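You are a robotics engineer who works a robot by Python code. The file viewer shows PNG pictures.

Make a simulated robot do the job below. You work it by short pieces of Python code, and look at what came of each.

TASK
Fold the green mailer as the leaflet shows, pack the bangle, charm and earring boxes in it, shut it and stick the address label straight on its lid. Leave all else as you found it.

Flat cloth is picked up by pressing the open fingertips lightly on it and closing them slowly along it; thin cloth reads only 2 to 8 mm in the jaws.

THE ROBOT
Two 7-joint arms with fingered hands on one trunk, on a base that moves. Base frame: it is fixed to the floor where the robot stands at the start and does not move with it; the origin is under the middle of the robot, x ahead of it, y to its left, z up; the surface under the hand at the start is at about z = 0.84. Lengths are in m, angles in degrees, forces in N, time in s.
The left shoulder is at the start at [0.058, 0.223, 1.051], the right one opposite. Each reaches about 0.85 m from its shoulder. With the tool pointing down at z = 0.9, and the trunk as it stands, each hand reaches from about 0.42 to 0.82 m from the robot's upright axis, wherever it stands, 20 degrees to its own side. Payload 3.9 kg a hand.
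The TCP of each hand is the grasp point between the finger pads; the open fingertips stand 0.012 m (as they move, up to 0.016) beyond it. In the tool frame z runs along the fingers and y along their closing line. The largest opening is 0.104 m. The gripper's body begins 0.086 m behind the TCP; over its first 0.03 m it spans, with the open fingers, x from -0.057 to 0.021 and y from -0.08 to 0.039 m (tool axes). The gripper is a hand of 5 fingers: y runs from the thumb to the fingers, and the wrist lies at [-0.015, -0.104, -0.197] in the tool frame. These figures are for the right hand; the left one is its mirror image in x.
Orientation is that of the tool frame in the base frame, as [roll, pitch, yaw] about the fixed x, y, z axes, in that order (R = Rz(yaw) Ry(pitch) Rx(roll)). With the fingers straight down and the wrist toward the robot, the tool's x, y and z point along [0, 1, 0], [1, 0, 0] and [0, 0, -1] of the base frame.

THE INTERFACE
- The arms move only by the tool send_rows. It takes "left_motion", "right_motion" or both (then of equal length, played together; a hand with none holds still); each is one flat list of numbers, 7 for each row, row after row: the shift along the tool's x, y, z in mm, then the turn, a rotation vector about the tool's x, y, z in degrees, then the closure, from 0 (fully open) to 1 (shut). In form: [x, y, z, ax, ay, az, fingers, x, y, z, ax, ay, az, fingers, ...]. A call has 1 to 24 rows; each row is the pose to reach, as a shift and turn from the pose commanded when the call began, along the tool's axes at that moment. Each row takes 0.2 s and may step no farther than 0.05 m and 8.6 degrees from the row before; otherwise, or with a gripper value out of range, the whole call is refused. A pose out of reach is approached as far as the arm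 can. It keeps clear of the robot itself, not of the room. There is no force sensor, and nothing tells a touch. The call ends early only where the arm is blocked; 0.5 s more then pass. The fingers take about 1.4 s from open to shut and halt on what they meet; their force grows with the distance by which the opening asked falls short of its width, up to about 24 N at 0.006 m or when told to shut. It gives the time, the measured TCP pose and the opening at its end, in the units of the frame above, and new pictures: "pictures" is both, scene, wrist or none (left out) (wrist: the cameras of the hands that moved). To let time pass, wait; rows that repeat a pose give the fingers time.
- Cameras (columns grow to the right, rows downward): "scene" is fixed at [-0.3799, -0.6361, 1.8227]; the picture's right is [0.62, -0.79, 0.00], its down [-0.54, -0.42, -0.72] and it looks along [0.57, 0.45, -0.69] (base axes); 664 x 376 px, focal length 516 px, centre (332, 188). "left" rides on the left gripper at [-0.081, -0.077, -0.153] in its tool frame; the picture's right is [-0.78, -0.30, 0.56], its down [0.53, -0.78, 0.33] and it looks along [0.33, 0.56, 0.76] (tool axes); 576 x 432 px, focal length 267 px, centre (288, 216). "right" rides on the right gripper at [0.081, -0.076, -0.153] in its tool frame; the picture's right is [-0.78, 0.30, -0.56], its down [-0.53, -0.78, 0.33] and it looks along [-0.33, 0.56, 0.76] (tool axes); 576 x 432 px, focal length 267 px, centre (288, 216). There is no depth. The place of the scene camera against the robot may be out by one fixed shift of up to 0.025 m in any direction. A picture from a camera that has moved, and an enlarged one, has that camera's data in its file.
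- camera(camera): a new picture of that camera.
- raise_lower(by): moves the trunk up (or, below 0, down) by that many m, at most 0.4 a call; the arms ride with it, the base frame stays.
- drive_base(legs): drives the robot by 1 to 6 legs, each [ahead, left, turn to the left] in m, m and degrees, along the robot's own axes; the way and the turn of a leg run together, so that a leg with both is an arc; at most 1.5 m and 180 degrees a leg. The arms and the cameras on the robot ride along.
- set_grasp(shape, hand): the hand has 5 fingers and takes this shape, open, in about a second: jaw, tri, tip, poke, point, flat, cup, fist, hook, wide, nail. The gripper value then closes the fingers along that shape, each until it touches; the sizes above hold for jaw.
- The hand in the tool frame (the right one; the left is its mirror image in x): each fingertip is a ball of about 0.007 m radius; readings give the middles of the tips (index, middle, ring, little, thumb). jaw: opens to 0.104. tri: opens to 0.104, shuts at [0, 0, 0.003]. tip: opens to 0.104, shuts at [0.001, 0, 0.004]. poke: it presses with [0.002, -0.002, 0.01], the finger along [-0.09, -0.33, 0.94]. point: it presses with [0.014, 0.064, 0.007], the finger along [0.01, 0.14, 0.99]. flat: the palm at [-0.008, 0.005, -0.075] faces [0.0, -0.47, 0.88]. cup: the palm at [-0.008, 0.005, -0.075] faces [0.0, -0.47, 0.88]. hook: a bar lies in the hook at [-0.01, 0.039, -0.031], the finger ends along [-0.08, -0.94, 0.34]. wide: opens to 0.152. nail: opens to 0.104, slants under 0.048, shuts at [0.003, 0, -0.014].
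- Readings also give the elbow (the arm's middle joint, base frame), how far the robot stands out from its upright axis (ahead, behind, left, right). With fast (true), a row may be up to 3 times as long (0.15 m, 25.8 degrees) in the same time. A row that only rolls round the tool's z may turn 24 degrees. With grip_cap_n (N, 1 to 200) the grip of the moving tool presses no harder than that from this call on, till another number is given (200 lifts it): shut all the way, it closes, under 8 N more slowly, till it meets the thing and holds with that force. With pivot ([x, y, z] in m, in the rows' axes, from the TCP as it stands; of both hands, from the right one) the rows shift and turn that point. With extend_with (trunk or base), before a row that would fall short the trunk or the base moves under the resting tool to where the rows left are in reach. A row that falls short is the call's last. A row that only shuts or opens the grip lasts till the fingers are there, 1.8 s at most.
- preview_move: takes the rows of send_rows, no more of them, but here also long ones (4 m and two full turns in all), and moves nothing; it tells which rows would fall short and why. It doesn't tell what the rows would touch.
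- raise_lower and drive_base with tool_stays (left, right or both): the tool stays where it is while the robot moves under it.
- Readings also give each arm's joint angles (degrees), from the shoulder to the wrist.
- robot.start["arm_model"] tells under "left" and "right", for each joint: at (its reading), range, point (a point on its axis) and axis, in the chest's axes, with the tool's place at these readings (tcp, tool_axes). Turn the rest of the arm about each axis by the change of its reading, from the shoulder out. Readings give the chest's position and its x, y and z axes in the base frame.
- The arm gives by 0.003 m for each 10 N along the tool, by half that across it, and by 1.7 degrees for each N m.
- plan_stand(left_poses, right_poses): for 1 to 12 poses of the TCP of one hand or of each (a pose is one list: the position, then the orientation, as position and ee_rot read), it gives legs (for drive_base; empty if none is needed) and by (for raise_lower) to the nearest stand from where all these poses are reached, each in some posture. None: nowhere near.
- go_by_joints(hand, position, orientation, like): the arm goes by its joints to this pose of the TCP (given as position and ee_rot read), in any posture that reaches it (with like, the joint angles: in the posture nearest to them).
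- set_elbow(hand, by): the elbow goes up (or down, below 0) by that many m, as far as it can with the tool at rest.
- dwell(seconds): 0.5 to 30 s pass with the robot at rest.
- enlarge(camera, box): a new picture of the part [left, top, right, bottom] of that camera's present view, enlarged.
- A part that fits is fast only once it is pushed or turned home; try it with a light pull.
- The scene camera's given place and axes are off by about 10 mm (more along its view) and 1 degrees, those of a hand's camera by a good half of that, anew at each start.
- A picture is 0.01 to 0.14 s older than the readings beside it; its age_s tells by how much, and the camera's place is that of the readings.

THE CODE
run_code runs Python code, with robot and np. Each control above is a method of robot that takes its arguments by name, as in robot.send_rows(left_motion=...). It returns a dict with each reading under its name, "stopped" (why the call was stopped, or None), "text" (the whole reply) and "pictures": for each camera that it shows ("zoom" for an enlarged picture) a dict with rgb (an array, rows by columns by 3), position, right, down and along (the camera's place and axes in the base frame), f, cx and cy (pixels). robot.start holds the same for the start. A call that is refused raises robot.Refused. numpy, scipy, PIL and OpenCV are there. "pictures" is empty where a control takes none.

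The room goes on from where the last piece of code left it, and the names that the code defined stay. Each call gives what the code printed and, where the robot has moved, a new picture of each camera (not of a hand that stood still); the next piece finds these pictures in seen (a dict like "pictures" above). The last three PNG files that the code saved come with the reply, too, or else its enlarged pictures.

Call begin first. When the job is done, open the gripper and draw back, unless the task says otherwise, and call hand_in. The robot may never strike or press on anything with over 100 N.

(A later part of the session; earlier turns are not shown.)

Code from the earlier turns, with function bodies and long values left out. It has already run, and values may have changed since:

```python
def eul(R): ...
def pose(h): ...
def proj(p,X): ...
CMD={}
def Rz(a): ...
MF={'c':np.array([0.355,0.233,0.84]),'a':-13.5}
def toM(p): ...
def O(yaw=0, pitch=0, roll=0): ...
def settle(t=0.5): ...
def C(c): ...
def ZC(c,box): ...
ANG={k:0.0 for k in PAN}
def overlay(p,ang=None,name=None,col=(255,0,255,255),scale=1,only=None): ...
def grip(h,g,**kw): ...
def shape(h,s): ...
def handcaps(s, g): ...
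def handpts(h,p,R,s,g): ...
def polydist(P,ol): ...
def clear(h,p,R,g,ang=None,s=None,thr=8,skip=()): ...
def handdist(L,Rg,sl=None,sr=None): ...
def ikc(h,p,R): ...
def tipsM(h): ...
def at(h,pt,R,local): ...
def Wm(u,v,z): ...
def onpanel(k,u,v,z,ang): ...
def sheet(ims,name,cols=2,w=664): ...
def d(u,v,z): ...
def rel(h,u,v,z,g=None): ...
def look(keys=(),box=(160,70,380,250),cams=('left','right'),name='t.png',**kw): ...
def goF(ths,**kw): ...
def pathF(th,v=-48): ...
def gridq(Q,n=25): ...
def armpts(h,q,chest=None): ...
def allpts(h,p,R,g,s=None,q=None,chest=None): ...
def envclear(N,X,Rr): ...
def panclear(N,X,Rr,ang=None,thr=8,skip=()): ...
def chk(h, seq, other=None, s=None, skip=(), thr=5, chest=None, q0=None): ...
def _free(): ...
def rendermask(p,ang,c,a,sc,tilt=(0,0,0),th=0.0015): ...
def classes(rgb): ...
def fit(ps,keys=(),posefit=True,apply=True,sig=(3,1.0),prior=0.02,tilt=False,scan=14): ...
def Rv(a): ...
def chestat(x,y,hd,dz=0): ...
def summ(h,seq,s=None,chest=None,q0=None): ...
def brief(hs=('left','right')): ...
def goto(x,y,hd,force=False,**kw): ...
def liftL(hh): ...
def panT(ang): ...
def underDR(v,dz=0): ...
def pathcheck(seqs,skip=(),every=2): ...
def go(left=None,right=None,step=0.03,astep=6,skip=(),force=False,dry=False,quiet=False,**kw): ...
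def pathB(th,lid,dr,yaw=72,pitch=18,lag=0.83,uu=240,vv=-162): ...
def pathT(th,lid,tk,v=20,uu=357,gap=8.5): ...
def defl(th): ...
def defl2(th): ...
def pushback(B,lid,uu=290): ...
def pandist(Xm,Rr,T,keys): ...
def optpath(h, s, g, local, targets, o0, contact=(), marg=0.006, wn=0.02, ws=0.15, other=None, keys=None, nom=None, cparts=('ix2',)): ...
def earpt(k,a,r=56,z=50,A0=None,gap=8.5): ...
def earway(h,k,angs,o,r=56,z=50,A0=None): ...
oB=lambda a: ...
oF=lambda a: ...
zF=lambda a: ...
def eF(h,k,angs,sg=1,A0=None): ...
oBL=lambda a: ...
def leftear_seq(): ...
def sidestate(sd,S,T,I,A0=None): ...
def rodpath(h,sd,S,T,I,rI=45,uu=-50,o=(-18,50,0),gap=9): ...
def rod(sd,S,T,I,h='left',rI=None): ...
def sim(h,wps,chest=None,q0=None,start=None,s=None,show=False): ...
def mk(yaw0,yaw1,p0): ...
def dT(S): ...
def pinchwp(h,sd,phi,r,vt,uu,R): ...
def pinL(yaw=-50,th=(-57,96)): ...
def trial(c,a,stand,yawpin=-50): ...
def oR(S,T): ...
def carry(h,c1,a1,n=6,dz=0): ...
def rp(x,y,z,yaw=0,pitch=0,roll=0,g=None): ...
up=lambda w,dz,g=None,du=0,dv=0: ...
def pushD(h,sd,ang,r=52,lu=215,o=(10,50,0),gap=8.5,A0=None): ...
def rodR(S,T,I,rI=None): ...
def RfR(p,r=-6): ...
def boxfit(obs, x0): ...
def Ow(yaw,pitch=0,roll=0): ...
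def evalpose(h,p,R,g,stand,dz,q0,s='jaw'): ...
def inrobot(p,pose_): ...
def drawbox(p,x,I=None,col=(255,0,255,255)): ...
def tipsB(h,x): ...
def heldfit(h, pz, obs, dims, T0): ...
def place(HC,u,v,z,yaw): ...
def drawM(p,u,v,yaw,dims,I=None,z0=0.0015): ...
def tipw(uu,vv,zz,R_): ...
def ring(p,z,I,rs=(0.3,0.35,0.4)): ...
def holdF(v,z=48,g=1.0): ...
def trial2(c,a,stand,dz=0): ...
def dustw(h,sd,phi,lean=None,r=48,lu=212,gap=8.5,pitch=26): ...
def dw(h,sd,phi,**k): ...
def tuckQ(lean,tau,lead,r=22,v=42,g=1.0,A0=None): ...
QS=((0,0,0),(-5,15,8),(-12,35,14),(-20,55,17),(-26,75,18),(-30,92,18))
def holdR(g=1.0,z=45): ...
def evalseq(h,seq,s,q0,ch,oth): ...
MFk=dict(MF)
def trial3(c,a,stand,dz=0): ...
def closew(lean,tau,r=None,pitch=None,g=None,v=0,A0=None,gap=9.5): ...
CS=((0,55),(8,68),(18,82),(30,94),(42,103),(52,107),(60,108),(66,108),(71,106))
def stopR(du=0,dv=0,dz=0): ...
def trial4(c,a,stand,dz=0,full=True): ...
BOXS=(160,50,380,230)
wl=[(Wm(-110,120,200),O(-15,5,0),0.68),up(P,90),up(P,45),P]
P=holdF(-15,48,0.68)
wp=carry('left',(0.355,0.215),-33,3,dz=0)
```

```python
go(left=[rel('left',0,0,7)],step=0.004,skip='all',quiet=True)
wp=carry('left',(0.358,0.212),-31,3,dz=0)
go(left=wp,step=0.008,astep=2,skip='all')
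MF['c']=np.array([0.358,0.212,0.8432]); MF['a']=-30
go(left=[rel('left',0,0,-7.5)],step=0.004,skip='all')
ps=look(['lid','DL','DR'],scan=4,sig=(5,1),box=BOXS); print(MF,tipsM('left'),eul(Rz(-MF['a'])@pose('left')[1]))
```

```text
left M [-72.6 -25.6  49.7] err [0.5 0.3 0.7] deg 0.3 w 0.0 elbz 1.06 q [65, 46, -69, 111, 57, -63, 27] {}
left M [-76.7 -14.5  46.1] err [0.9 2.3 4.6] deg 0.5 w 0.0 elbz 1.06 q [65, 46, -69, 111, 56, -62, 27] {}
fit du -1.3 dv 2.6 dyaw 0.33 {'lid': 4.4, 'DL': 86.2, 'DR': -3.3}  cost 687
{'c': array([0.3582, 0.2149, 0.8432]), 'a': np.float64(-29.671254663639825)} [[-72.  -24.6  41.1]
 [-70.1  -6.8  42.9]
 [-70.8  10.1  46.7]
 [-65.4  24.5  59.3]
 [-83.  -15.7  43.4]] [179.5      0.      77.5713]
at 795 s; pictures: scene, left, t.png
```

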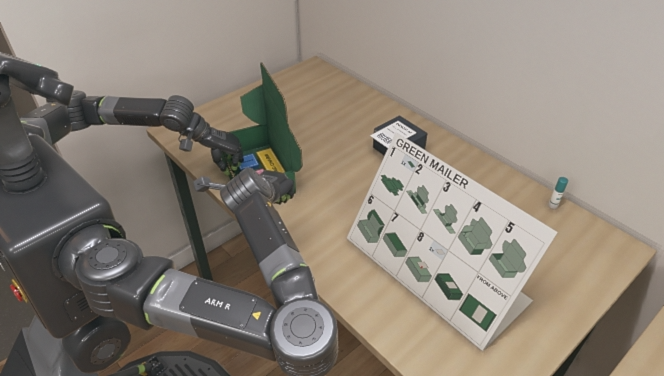

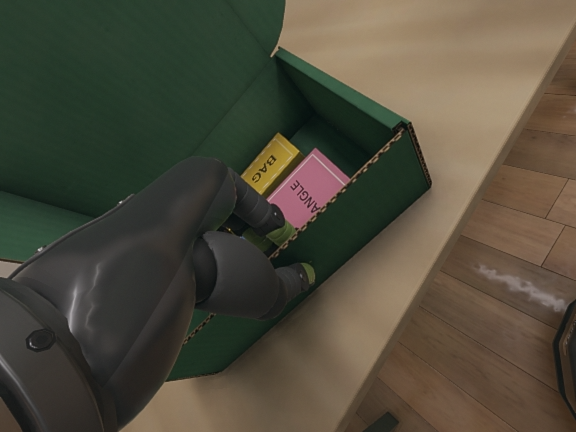

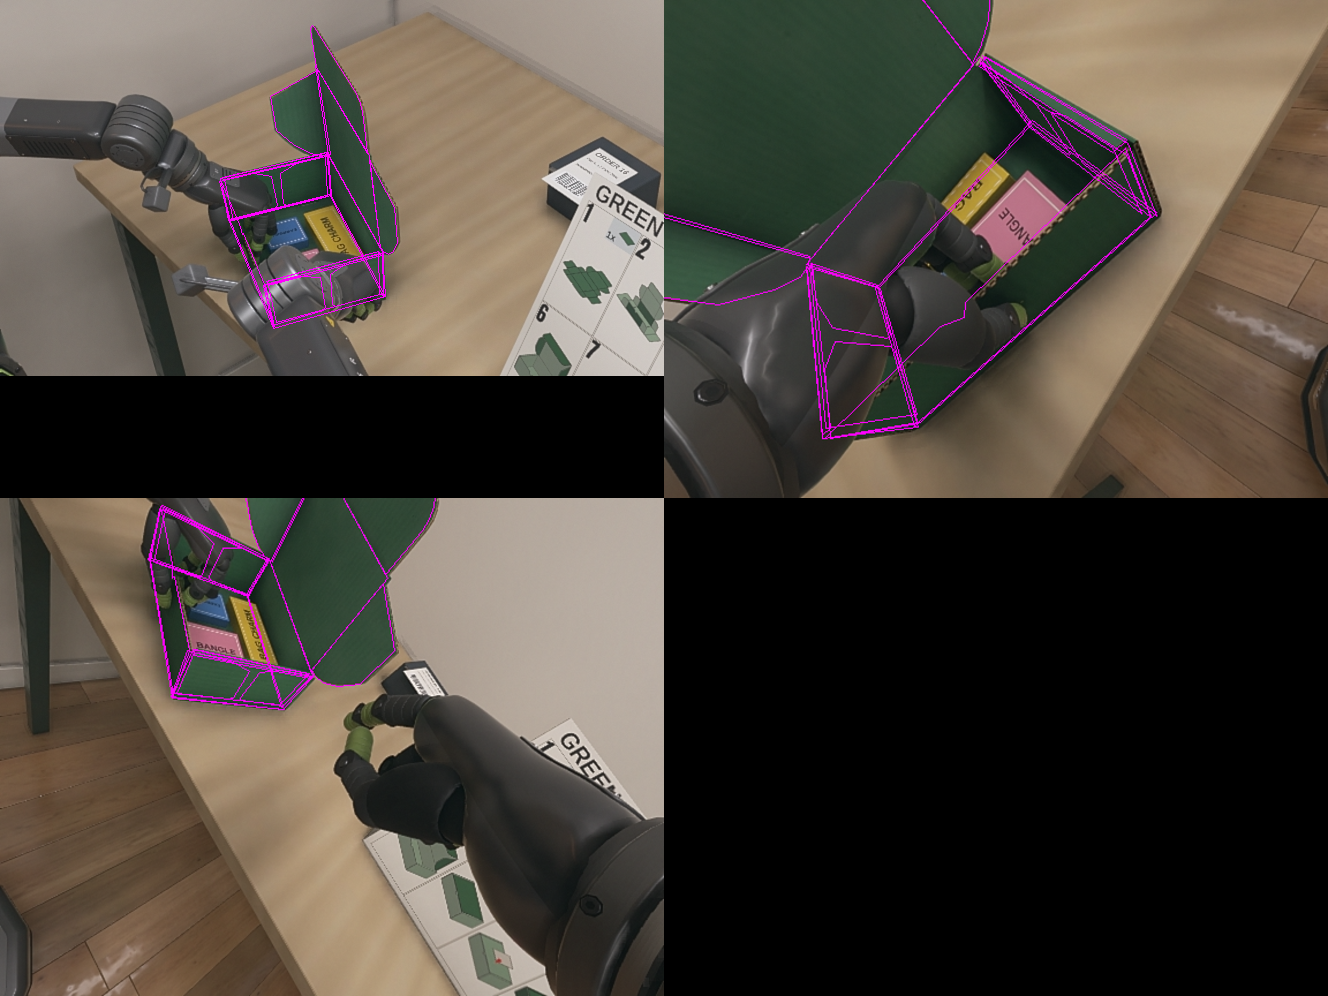

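```python
go(left=[(CMD['left'][0]+d(0,0,-1),Rz(8)@CMD['left'][1],1.0)],astep=3,skip='all')
ANG.update(DL=89,DR=-4)
AD=dict(ANG)
w1=dw('right','R',-4,gap=28,r=90,lean=0); w2=dw('right','R',-4,gap=22,lean=0)
wr=[(w1[0]+d(-90,-25,25),O(70,20,0),0),(w1[0]+d(-25,-12,8),O(85,24,0),0),w1,w2]
sim('right',wr); go(right=wr,step=0.02)
ps=look(['lid','B'],scan=0,box=BOXS); print(tipsM('right')[0])
```

```text
left M [-75.  -16.9  45.9] err [1.4 2.2 5.4] deg 0.8 w 0.0 elbz 1.05 q [64, 46, -69, 113, 50, -66, 37] {}
err 0 margin 11 j6min 31 dq 21 {'leaf': 46} [70, 45, -68, 79, 120, -45, -55]
right M [ 115.6 -210.5  110.4] err [-1.1  2.5  2.1] deg 0.1 w 0.0 elbz 1.09 q [73, 46, -73, 79, 124, -43, -57] {'leaf': (71, 'heel')}
fit du -0.7 dv -1.8 dyaw 0.19 {'lid': 2.7, 'B': 88.8}  cost 819
[ 102.  -153.   137.7]
at 800 s; pictures: scene, right, left, t.png
```

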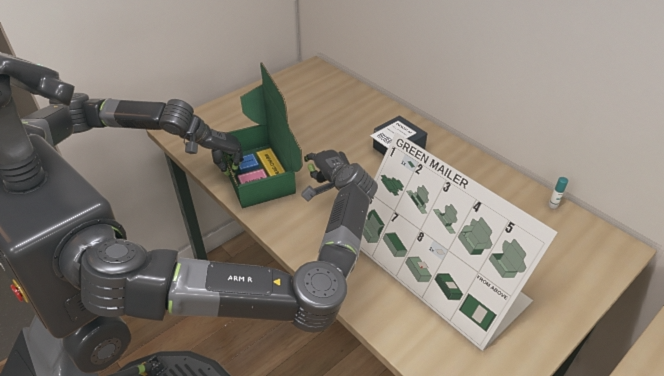

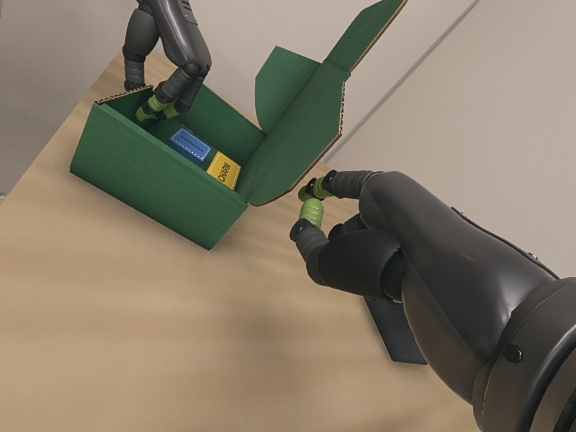

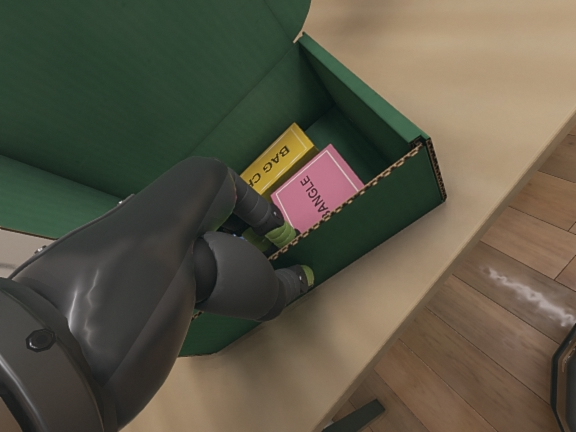

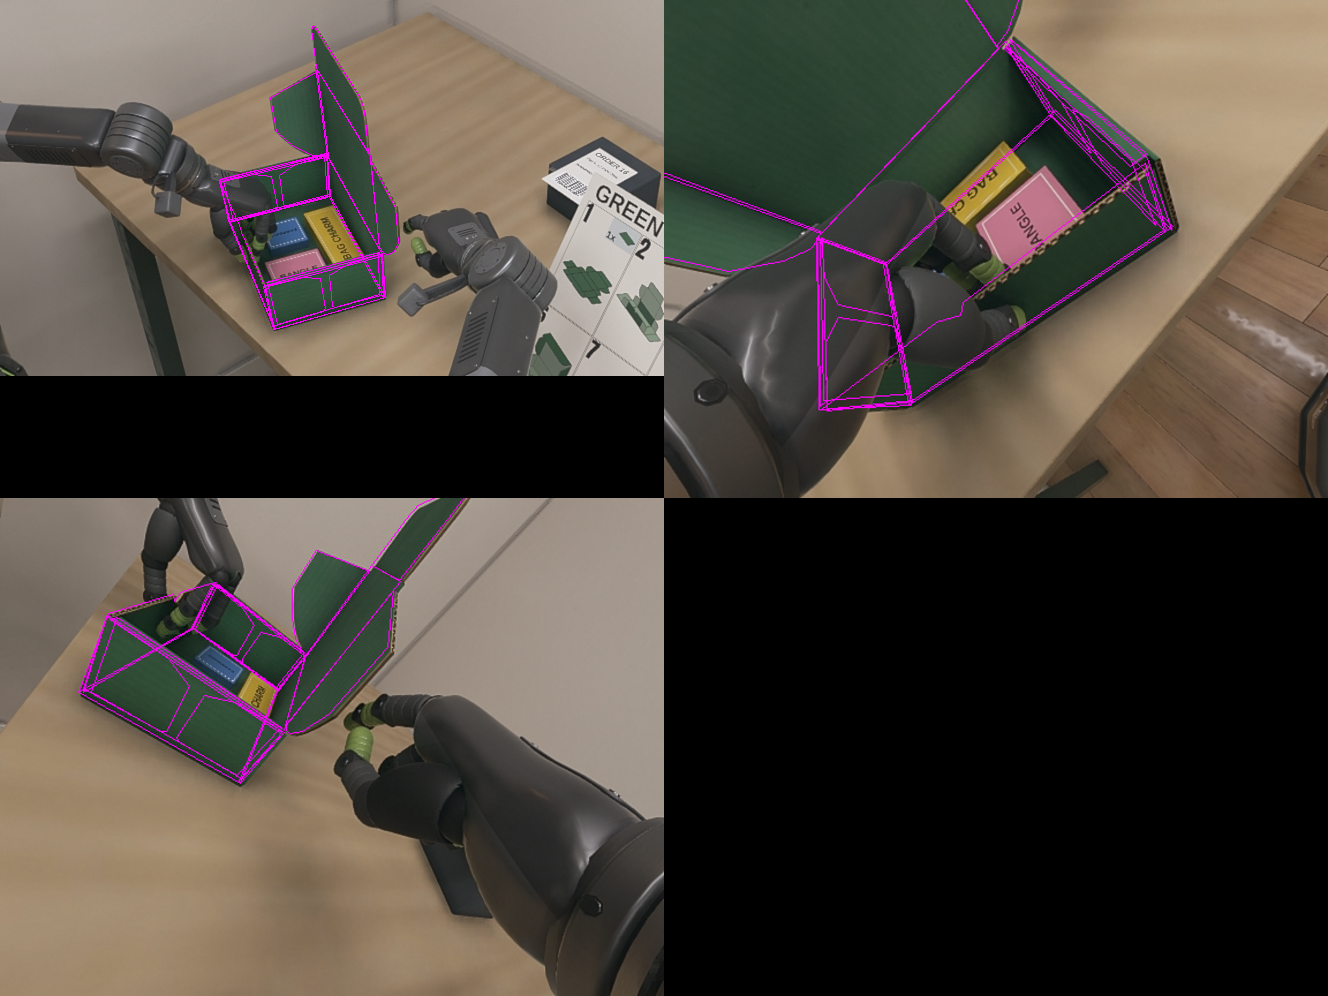

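```python
AD=dict(ANG); AD.update(B=88,lid=0)
go(right=[dw('right','R',f_,lean=l_,r=r_) for f_,l_,r_ in ((0,2,49),(10,6,49),(20,9,49),(30,11,48),(40,12,47),(52,12,46),(64,10,46),(78,8,47),(95,6,48))],step=0.008,skip='all')
ANG.update(DR=97,lid=8)
ps=look(['DR','lid','B'],scan=14,box=BOXS); print(tipsM('right')[0])
```

```text
right M [  30.6 -174.3  109.1] err [-0.3  0.1  0.9] deg 0.2 w 0.0959 elbz 1.14 q [88, 48, -96, 105, 84, -23, 1] {}
fit du 0.4 dv -1.2 dyaw -0.14 {'DR': 94.7, 'lid': 6.2, 'B': 89.2}  cost 821
[  26.4 -112.3  132.5]
at 804 s; pictures: scene, right, t.png
```

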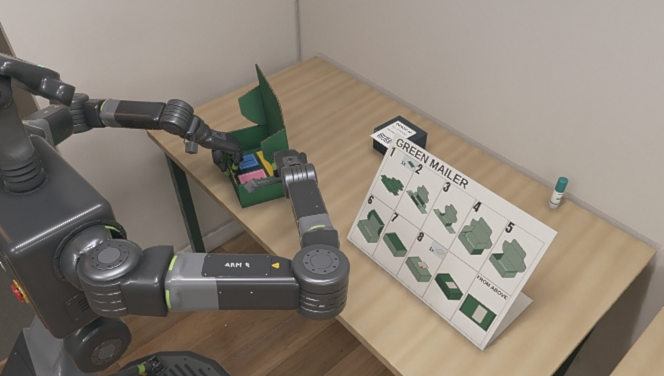

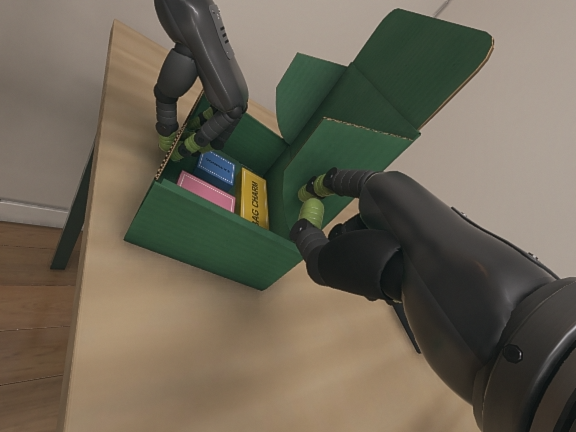

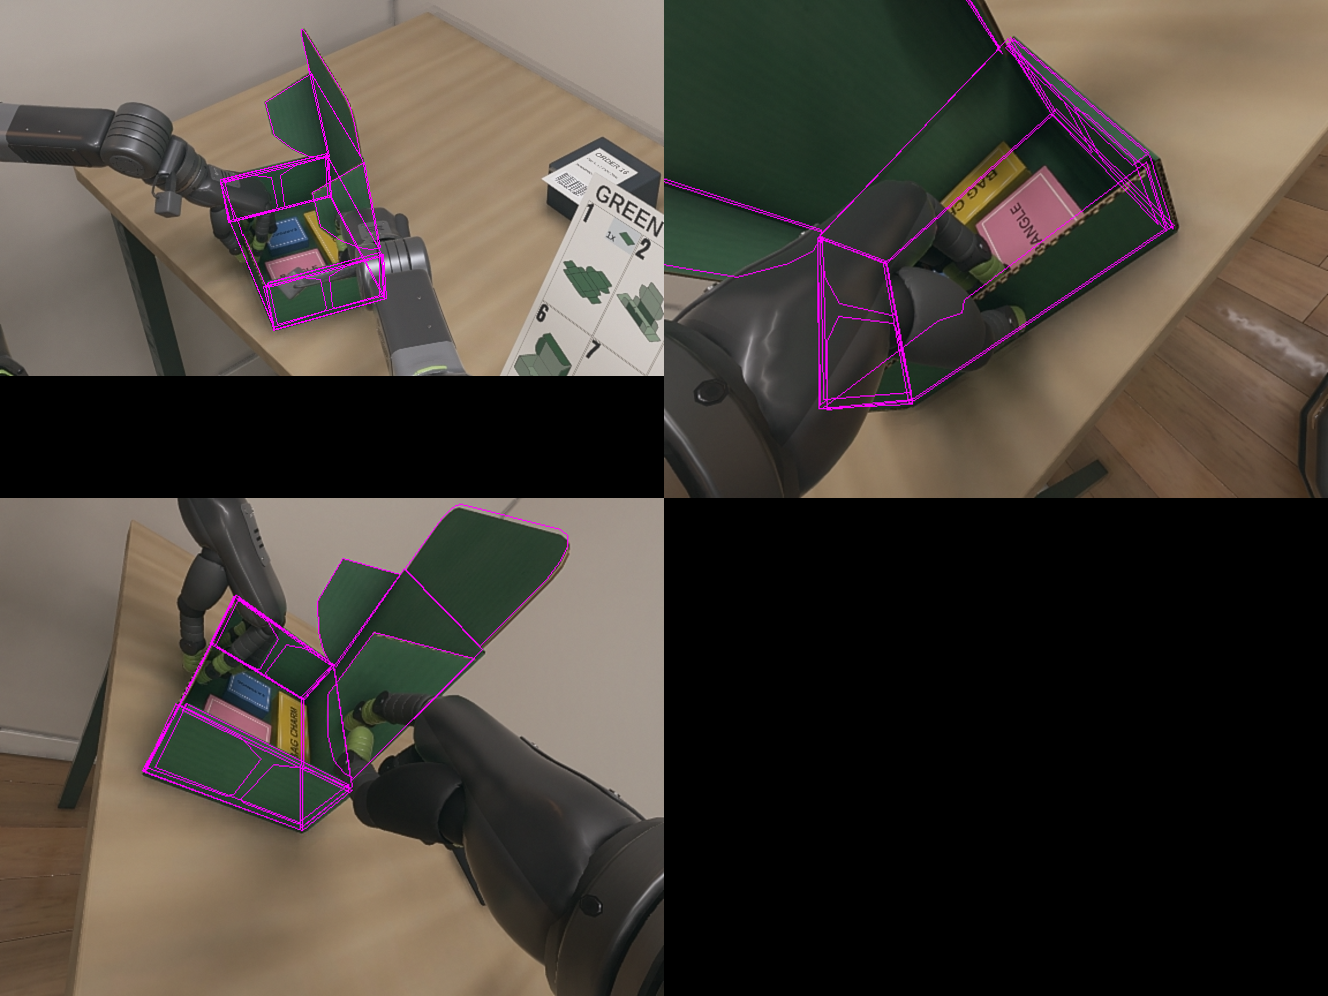

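```python
go(right=[dw('right','R',f_,lean=l_,r=r_) for f_,l_,r_ in ((108,4,48),(122,1,48),(136,-1,48))],step=0.008,skip='all')
ANG.update(DR=138,lid=0)
ps=look(['DR','lid','B'],scan=8,box=BOXS,name='t2.png'); print(tipsM('right')[0])
go(right=[dw('right','R',f_,lean=l_,r=r_) for f_,l_,r_ in ((110,3,47),(85,3,47),(65,3,60))]+[(Wm(-50,-215,190),O(50,10,0),0)],step=0.015,skip='all')
ANG.update(DR=93,lid=2)
ps=look(['DR','DL','lid','B'],scan=8,box=BOXS)
```

```text
right M [  41.1 -141.7  116.4] err [-1.4  0.5  1. ] deg 0.2 w 0.0959 elbz 1.14 q [89, 42, -94, 101, 74, -27, 15] {}
fit du 1.8 dv 1.6 dyaw 0.51 {'DR': 137.2, 'lid': -0.7, 'B': 89.1}  cost 970
[ 38.7 -83.3 138.3]
right M [ -49.2 -211.4  191.7] err [0.8 3.6 1.7] deg 0.4 w 0.0 elbz 1.20 q [102, 46, -90, 130, 57, -67, 66] {}
fit du -1.7 dv -0.3 dyaw 0.16 {'DR': 90.1, 'DL': 89.1, 'lid': 2.0, 'B': 89.1}  cost 816
at 809 s; pictures: scene, right, t2.png, t.png
```

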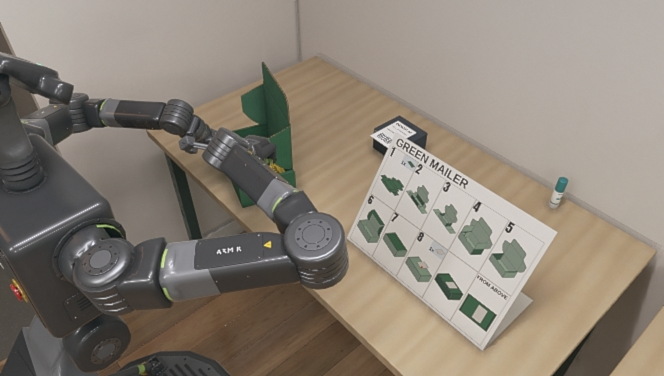

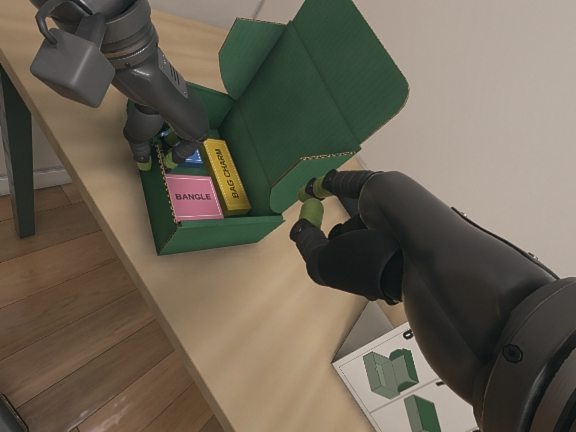

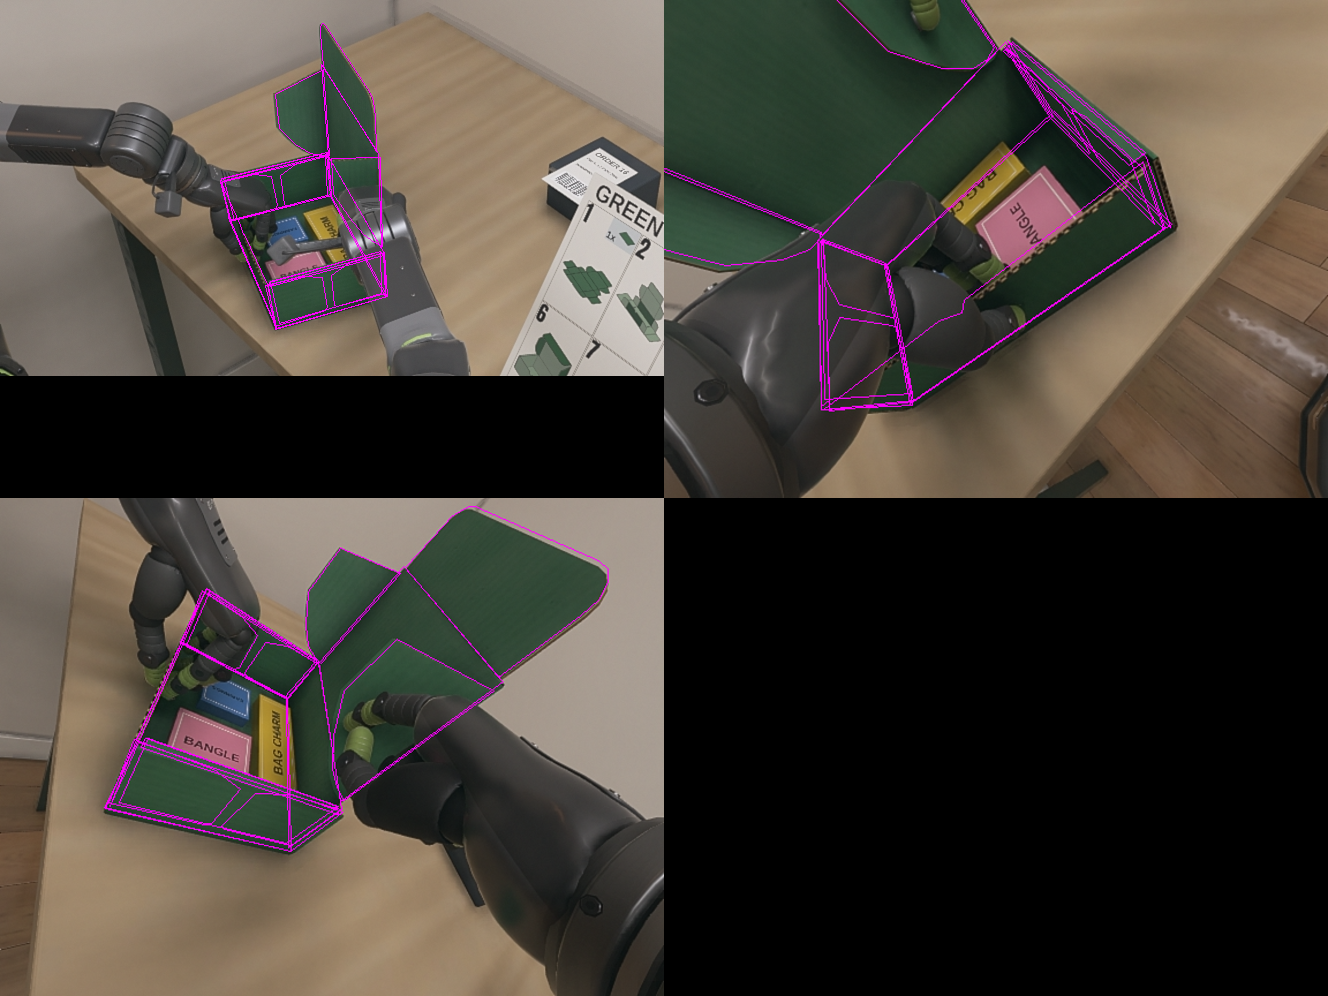

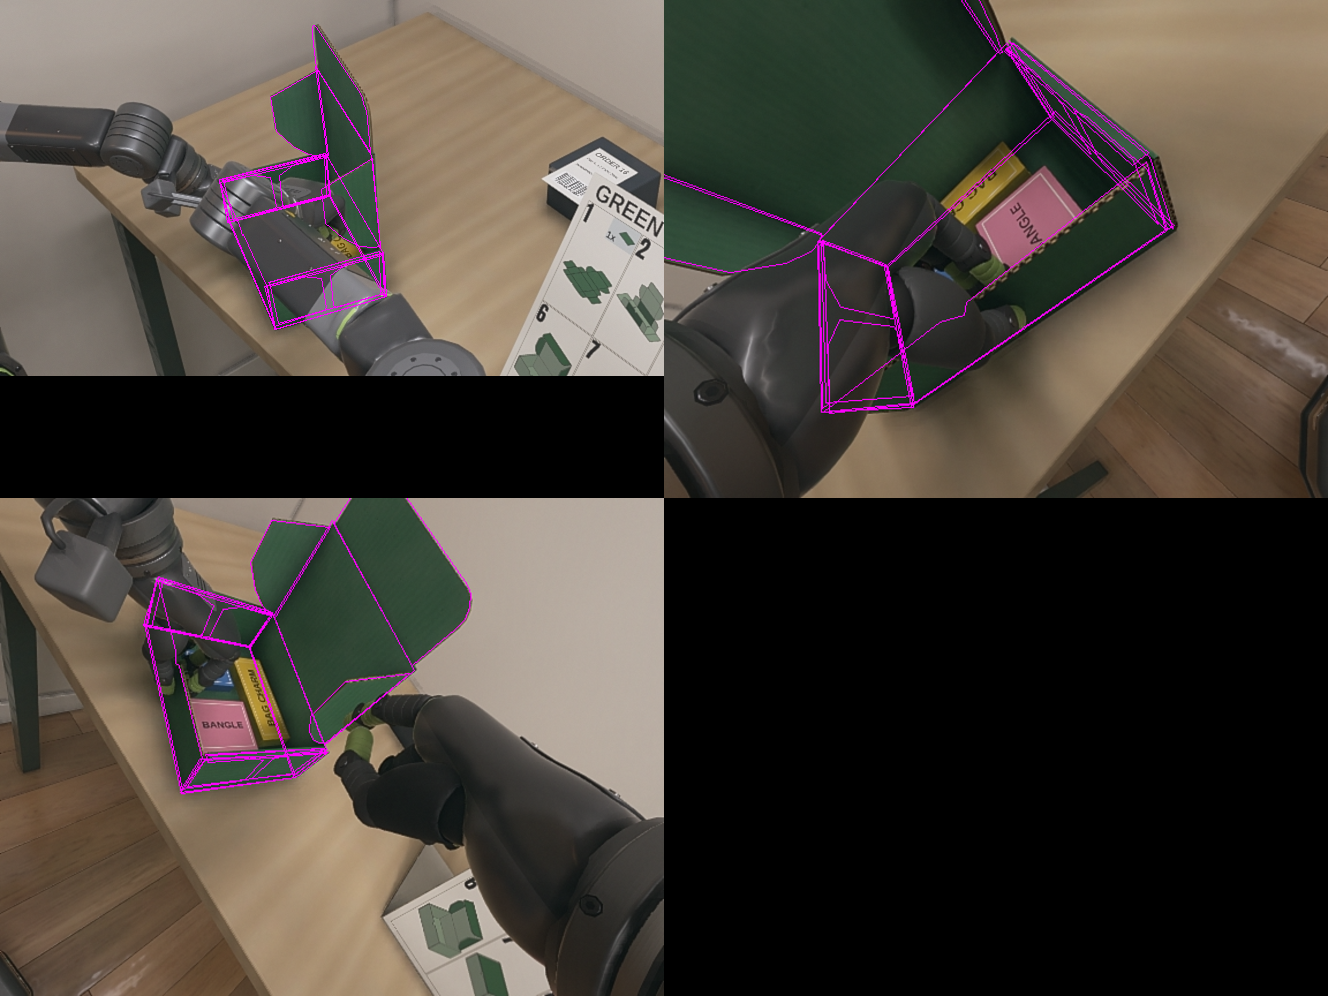

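```python
go(left=[rel('left',0,0,6)],step=0.004,skip='all',quiet=True)
grip('left',0.65); settle(0.5)
go(right=[(Wm(-60,-290,190),O(55,10,0),0)],step=0.03,quiet=True)
go(left=[rel('left',0,0,60,0.65),(Wm(-90,-28,170),O(0,10,0),0.65)],step=0.02,skip=('F',))
p1=C('left'); fit([p1,C('right'),ZC('scene',BOXS)],[],scan=0)
def bbox(p,pts,m=15):
    uv=np.array([proj(p,Wm(*q)) for q in pts]); lo=uv.min(0)-m; hi=uv.max(0)+m
    H_,W_=p['rgb'].shape[:2]; return (max(0,lo[0]),max(0,lo[1]),min(W_,hi[0]),min(H_,hi[1]))
z1=ZC('left',bbox(p1,[(80,-110,80),(10,-110,200),(80,-110,225),(0,-125,80)]))
print(np.round(toM(p1['position'])*1000))
go(left=[(Wm(-90,190,170),O(0,10,0),0.65)],step=0.03)
p2=C('left'); print(np.round(toM(p2['position'])*1000))
z2=ZC('left',bbox(p2,[(80,110,80),(10,110,200),(80,110,225),(0,125,80)]))
sheet([z1['rgb'],overlay(z1,only=['DR','TR','lid']),z2['rgb'],overlay(z2,only=['DL','TL','lid'])],'t.png')
```

```text
left M [-88.3 -27.7 168.3] err [ 1.7  0.3 -1.7] deg 0.2 w 0.0371 elbz 1.10 q [73, 48, -62, 125, 51, -77, 49] {}
fit du 1.0 dv 0.9 dyaw -0.37 {}  cost 677
[-193. -105.  308.]
left M [-88.6 192.3 169.8] err [ 1.4  2.3 -0.2] deg 0.2 w 0.0371 elbz 1.12 q [70, 65, -55, 98, 77, -58, 8] {'wall': (68, 'elbow')}
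[-190.  115.  308.]
at 818 s; pictures: scene, right, left, t.png
```

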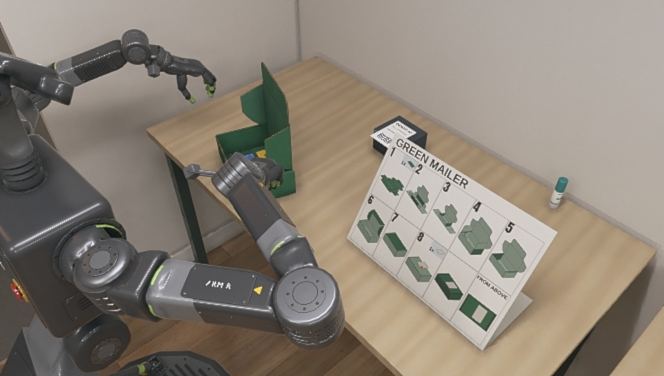

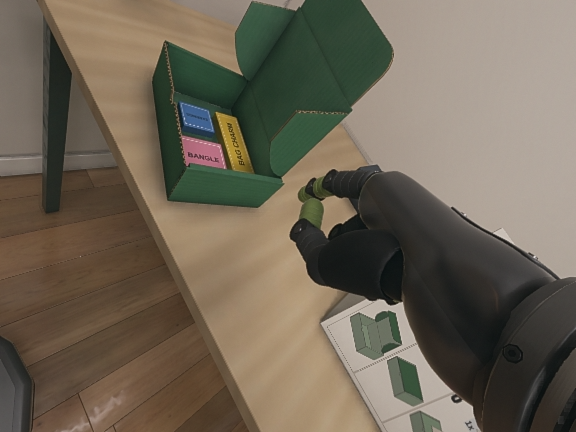

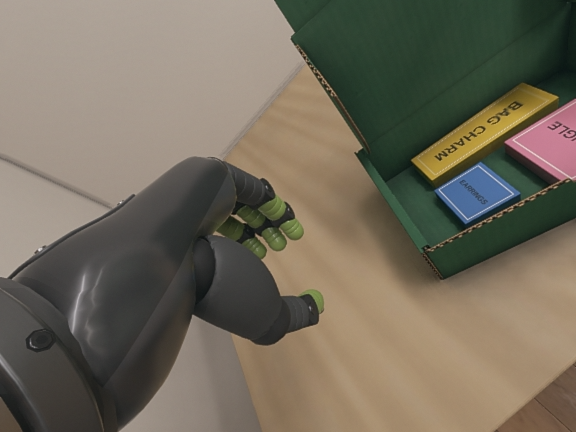

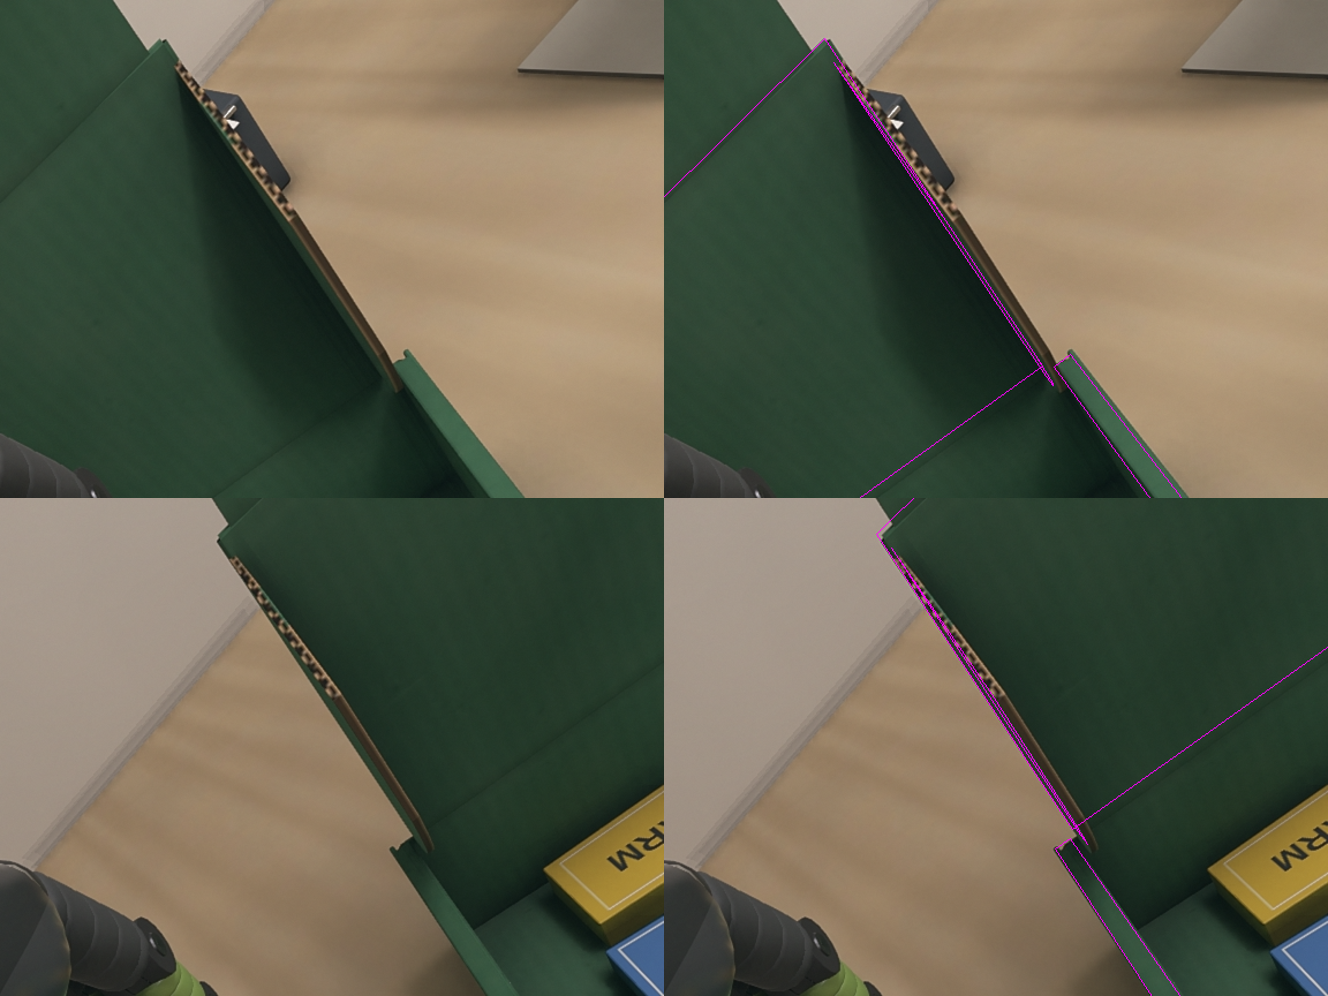

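```python
ANG.update(DL=91.5,DR=87.5)
P=holdF(-15,48,0.68)
go(left=[(Wm(-90,0,170),O(0,5,0),0.68),up(P,70),up(P,45),P],step=0.02)
grip('left',1.0); settle(0.5); go(left=[rel('left',0,0,-6.5)],step=0.004,skip='all')
ps=look([],scan=0,box=BOXS,name='t2.png')
go(right=[dw('right','R',65,lean=3,r=60)],step=0.025)
go(right=[dw('right','R',f_,lean=l_,r=r_) for f_,l_,r_ in ((85,3,48),(108,3,48),(122,1,48),(136,-1,48),(143,-2,48))],step=0.01,skip='all')
ANG.update(DR=143,lid=0)
ps=look(['DR','lid','B'],scan=6,box=BOXS,name='t2.png'); print(tipsM('right')[0])
go(right=[dw('right','R',f_,lean=l_,r=r_) for f_,l_,r_ in ((125,1,47),(105,3,47),(85,3,47),(65,3,60))]+[(Wm(-60,-290,190),O(55,10,0),0)],step=0.015,skip='all')
ANG.update(DR=92,lid=2,B=89)
go(left=[rel('left',0,0,6.5)],step=0.004,skip='all',quiet=True)
grip('left',0.65); settle(0.5)
go(left=[rel('left',0,0,60,0.65),(Wm(-90,-31,170),O(0,10,0),0.65)],step=0.02,skip=('F',))
p1=C('left'); fit([p1,C('right'),ZC('scene',BOXS)],['lid'],scan=0)
z1=ZC('left',bbox(p1,[(80,-110,80),(10,-110,200),(80,-110,225),(0,-125,80)]))
sheet([z1['rgb'],overlay(z1,only=['DR','TR','lid'])],'t.png')
```

```text
left M [-77.3 -13.2  48.9] err [0.7 1.8 0.9] deg 0.3 w 0.034 elbz 1.06 q [66, 45, -70, 114, 48, -70, 44] {}
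left M [-77.7 -12.8  48.7] err [0.3 2.2 7.2] deg 0.5 w 0.0 elbz 1.06 q [65, 45, -70, 114, 47, -69, 44] {}
fit du -3.3 dv 5.9 dyaw 3.57 {}  cost 791
right M [  34.9 -200.1  112.2] err [-0.2  2.2  2.8] deg 0.2 w 0.0 elbz 1.13 q [82, 50, -88, 98, 110, -29, -32] {}
right M [  47.3 -136.7  117.4] err [0.  0.9 1.6] deg 0.5 w 0.0 elbz 1.17 q [93, 38, -100, 94, 93, -23, -3] {}
fit du 1.4 dv 0.7 dyaw 0.90 {'DR': 142.9, 'lid': -9.5, 'B': 92.5}  cost 1074
[ 45.3 -77.2 139.3]
right M [ -60.2 -288.3  192. ] err [-0.2  1.7  2. ] deg 0.4 w 0.0958 elbz 1.21 q [108, 64, -97, 133, 70, -52, 42] {}
left M [-88.2 -30.6 168.7] err [ 1.8  0.4 -1.3] deg 0.4 w 0.0378 elbz 1.10 q [75, 46, -64, 126, 49, -81, 54] {}
fit du 0.5 dv 0.3 dyaw -0.24 {'lid': 0.9}  cost 674
at 840 s; pictures: scene, right, left, t2.png, t.png
```

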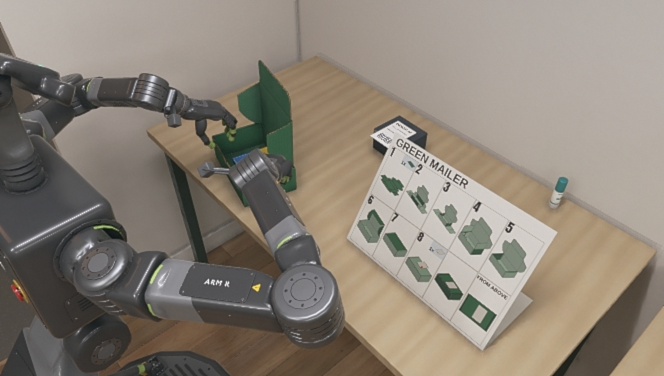

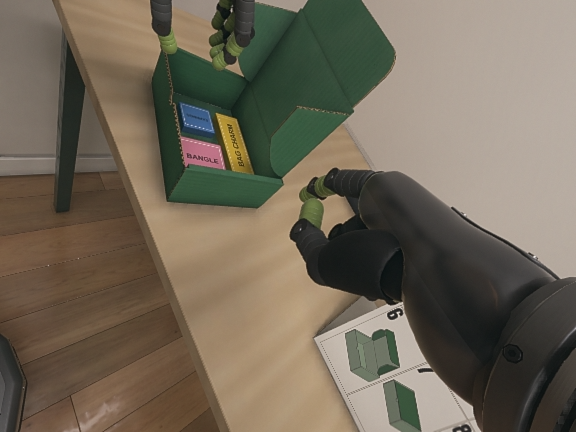

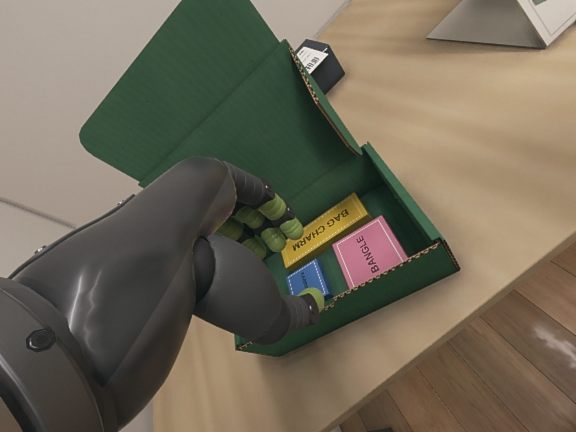

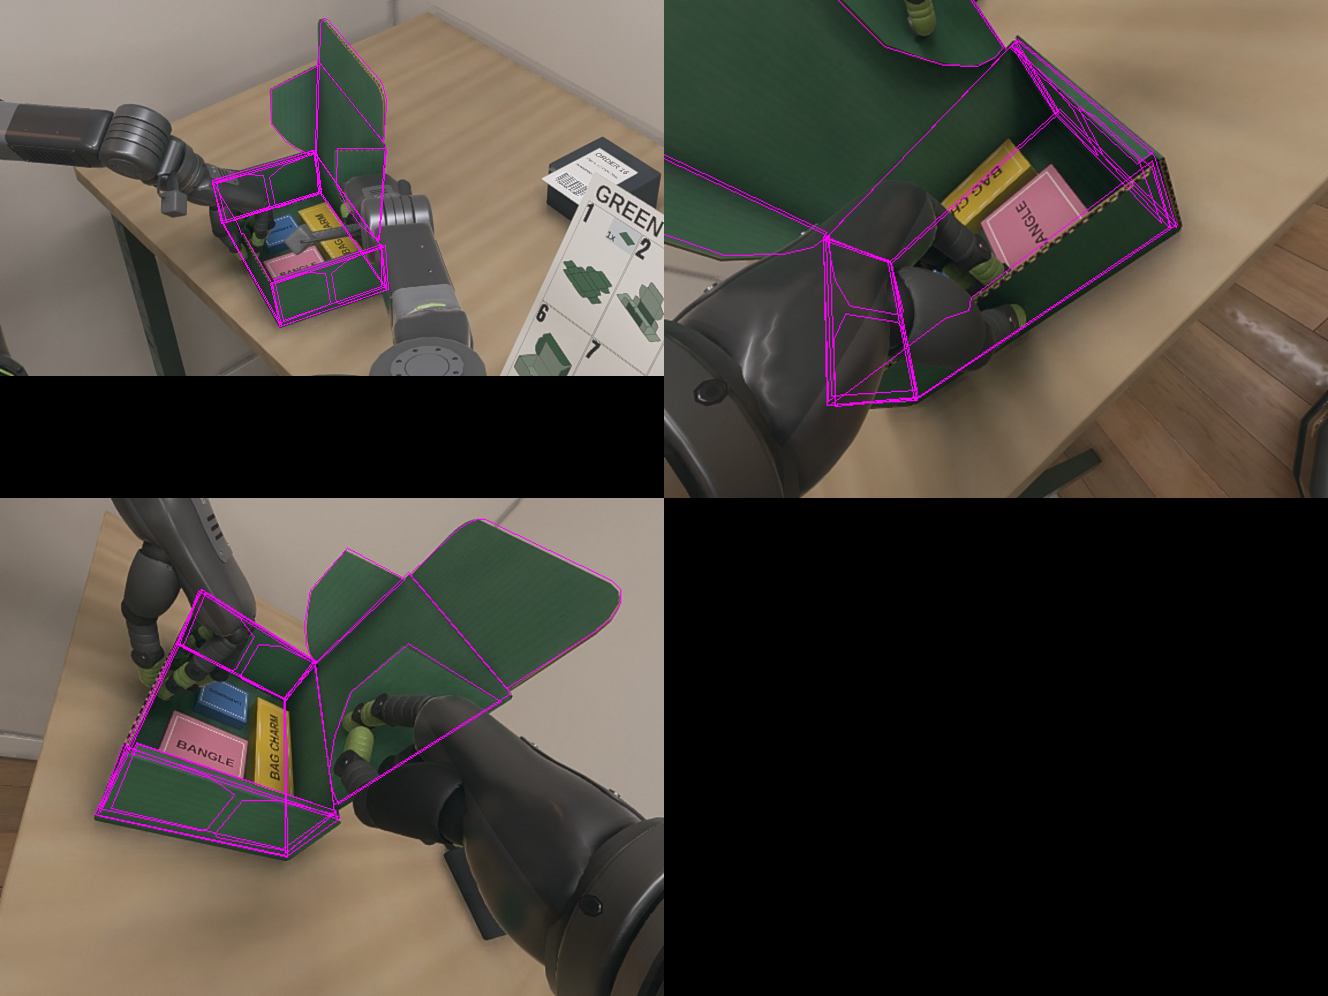

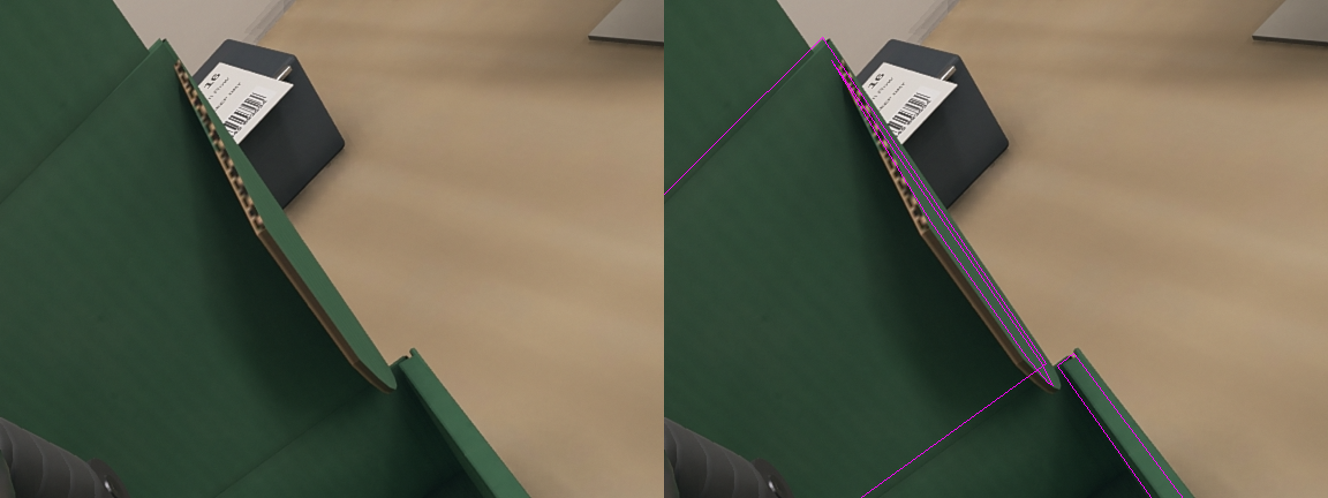

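```python
ANG.update(DR=97,DL=91.5,B=89)
print(ANG['lid'],MF)
go(left=[(Wm(-70,50,300),O(0,0,0),0.65)],step=0.03)
shape('right','jaw')
P=holdR(0.62)
wr=[(Wm(-70,-170,170),O(80,0,-10),0.62),up(P,80,du=-8),up(P,40,du=-3),P]
sim('right',wr); go(right=wr,step=0.02)
print(tipsM('right'))
grip('right',1.0,grip_cap_n=200); settle(0.5)
go(right=[rel('right',0,0,-4)],step=0.004,skip='all'); print(tipsM('right'))
ps=look(['lid'],scan=0,box=BOXS)
```

```text
0.8542384122111766 {'c': array([0.3605, 0.2208, 0.8432]), 'a': np.float64(-25.089955966660817)}
left M [-67.2  50.7 299.8] err [ 2.8  0.7 -0.2] deg 0.3 w 0.0378 elbz 1.18 q [92, 44, -57, 101, 74, -92, 33] {}
err 0 margin 15 j6min 40 dq 7 {} [93, 26, -106, 102, 65, -40, 13]
right M [ -44.9 -115.5   46.7] err [-0.9  1.5  1.7] deg 0.4 w 0.0398 elbz 1.16 q [94, 26, -106, 102, 65, -40, 14] {}
[[ -50.   -89.    41.2]
 [ -33.2  -89.1   44.8]
 [ -18.1  -88.2   53.6]
 [  -6.1  -85.    69. ]
 [ -44.5 -143.6   43.7]]
right M [ -45.3 -115.7   45.7] err [-1.3  1.3  4.7] deg 0.6 w 0.0021 elbz 1.17 q [94, 26, -106, 102, 65, -40, 13] {}
[[ -49.5 -109.9   41.3]
 [ -31.9 -108.9   44.8]
 [ -19.4 -109.6   53.5]
 [  -7.  -110.1   67.2]
 [ -44.3 -127.2   42.8]]
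fit du 8.0 dv -4.3 dyaw -2.77 {'lid': 3.0}  cost 508
at 850 s; pictures: scene, right, left, t.png
```

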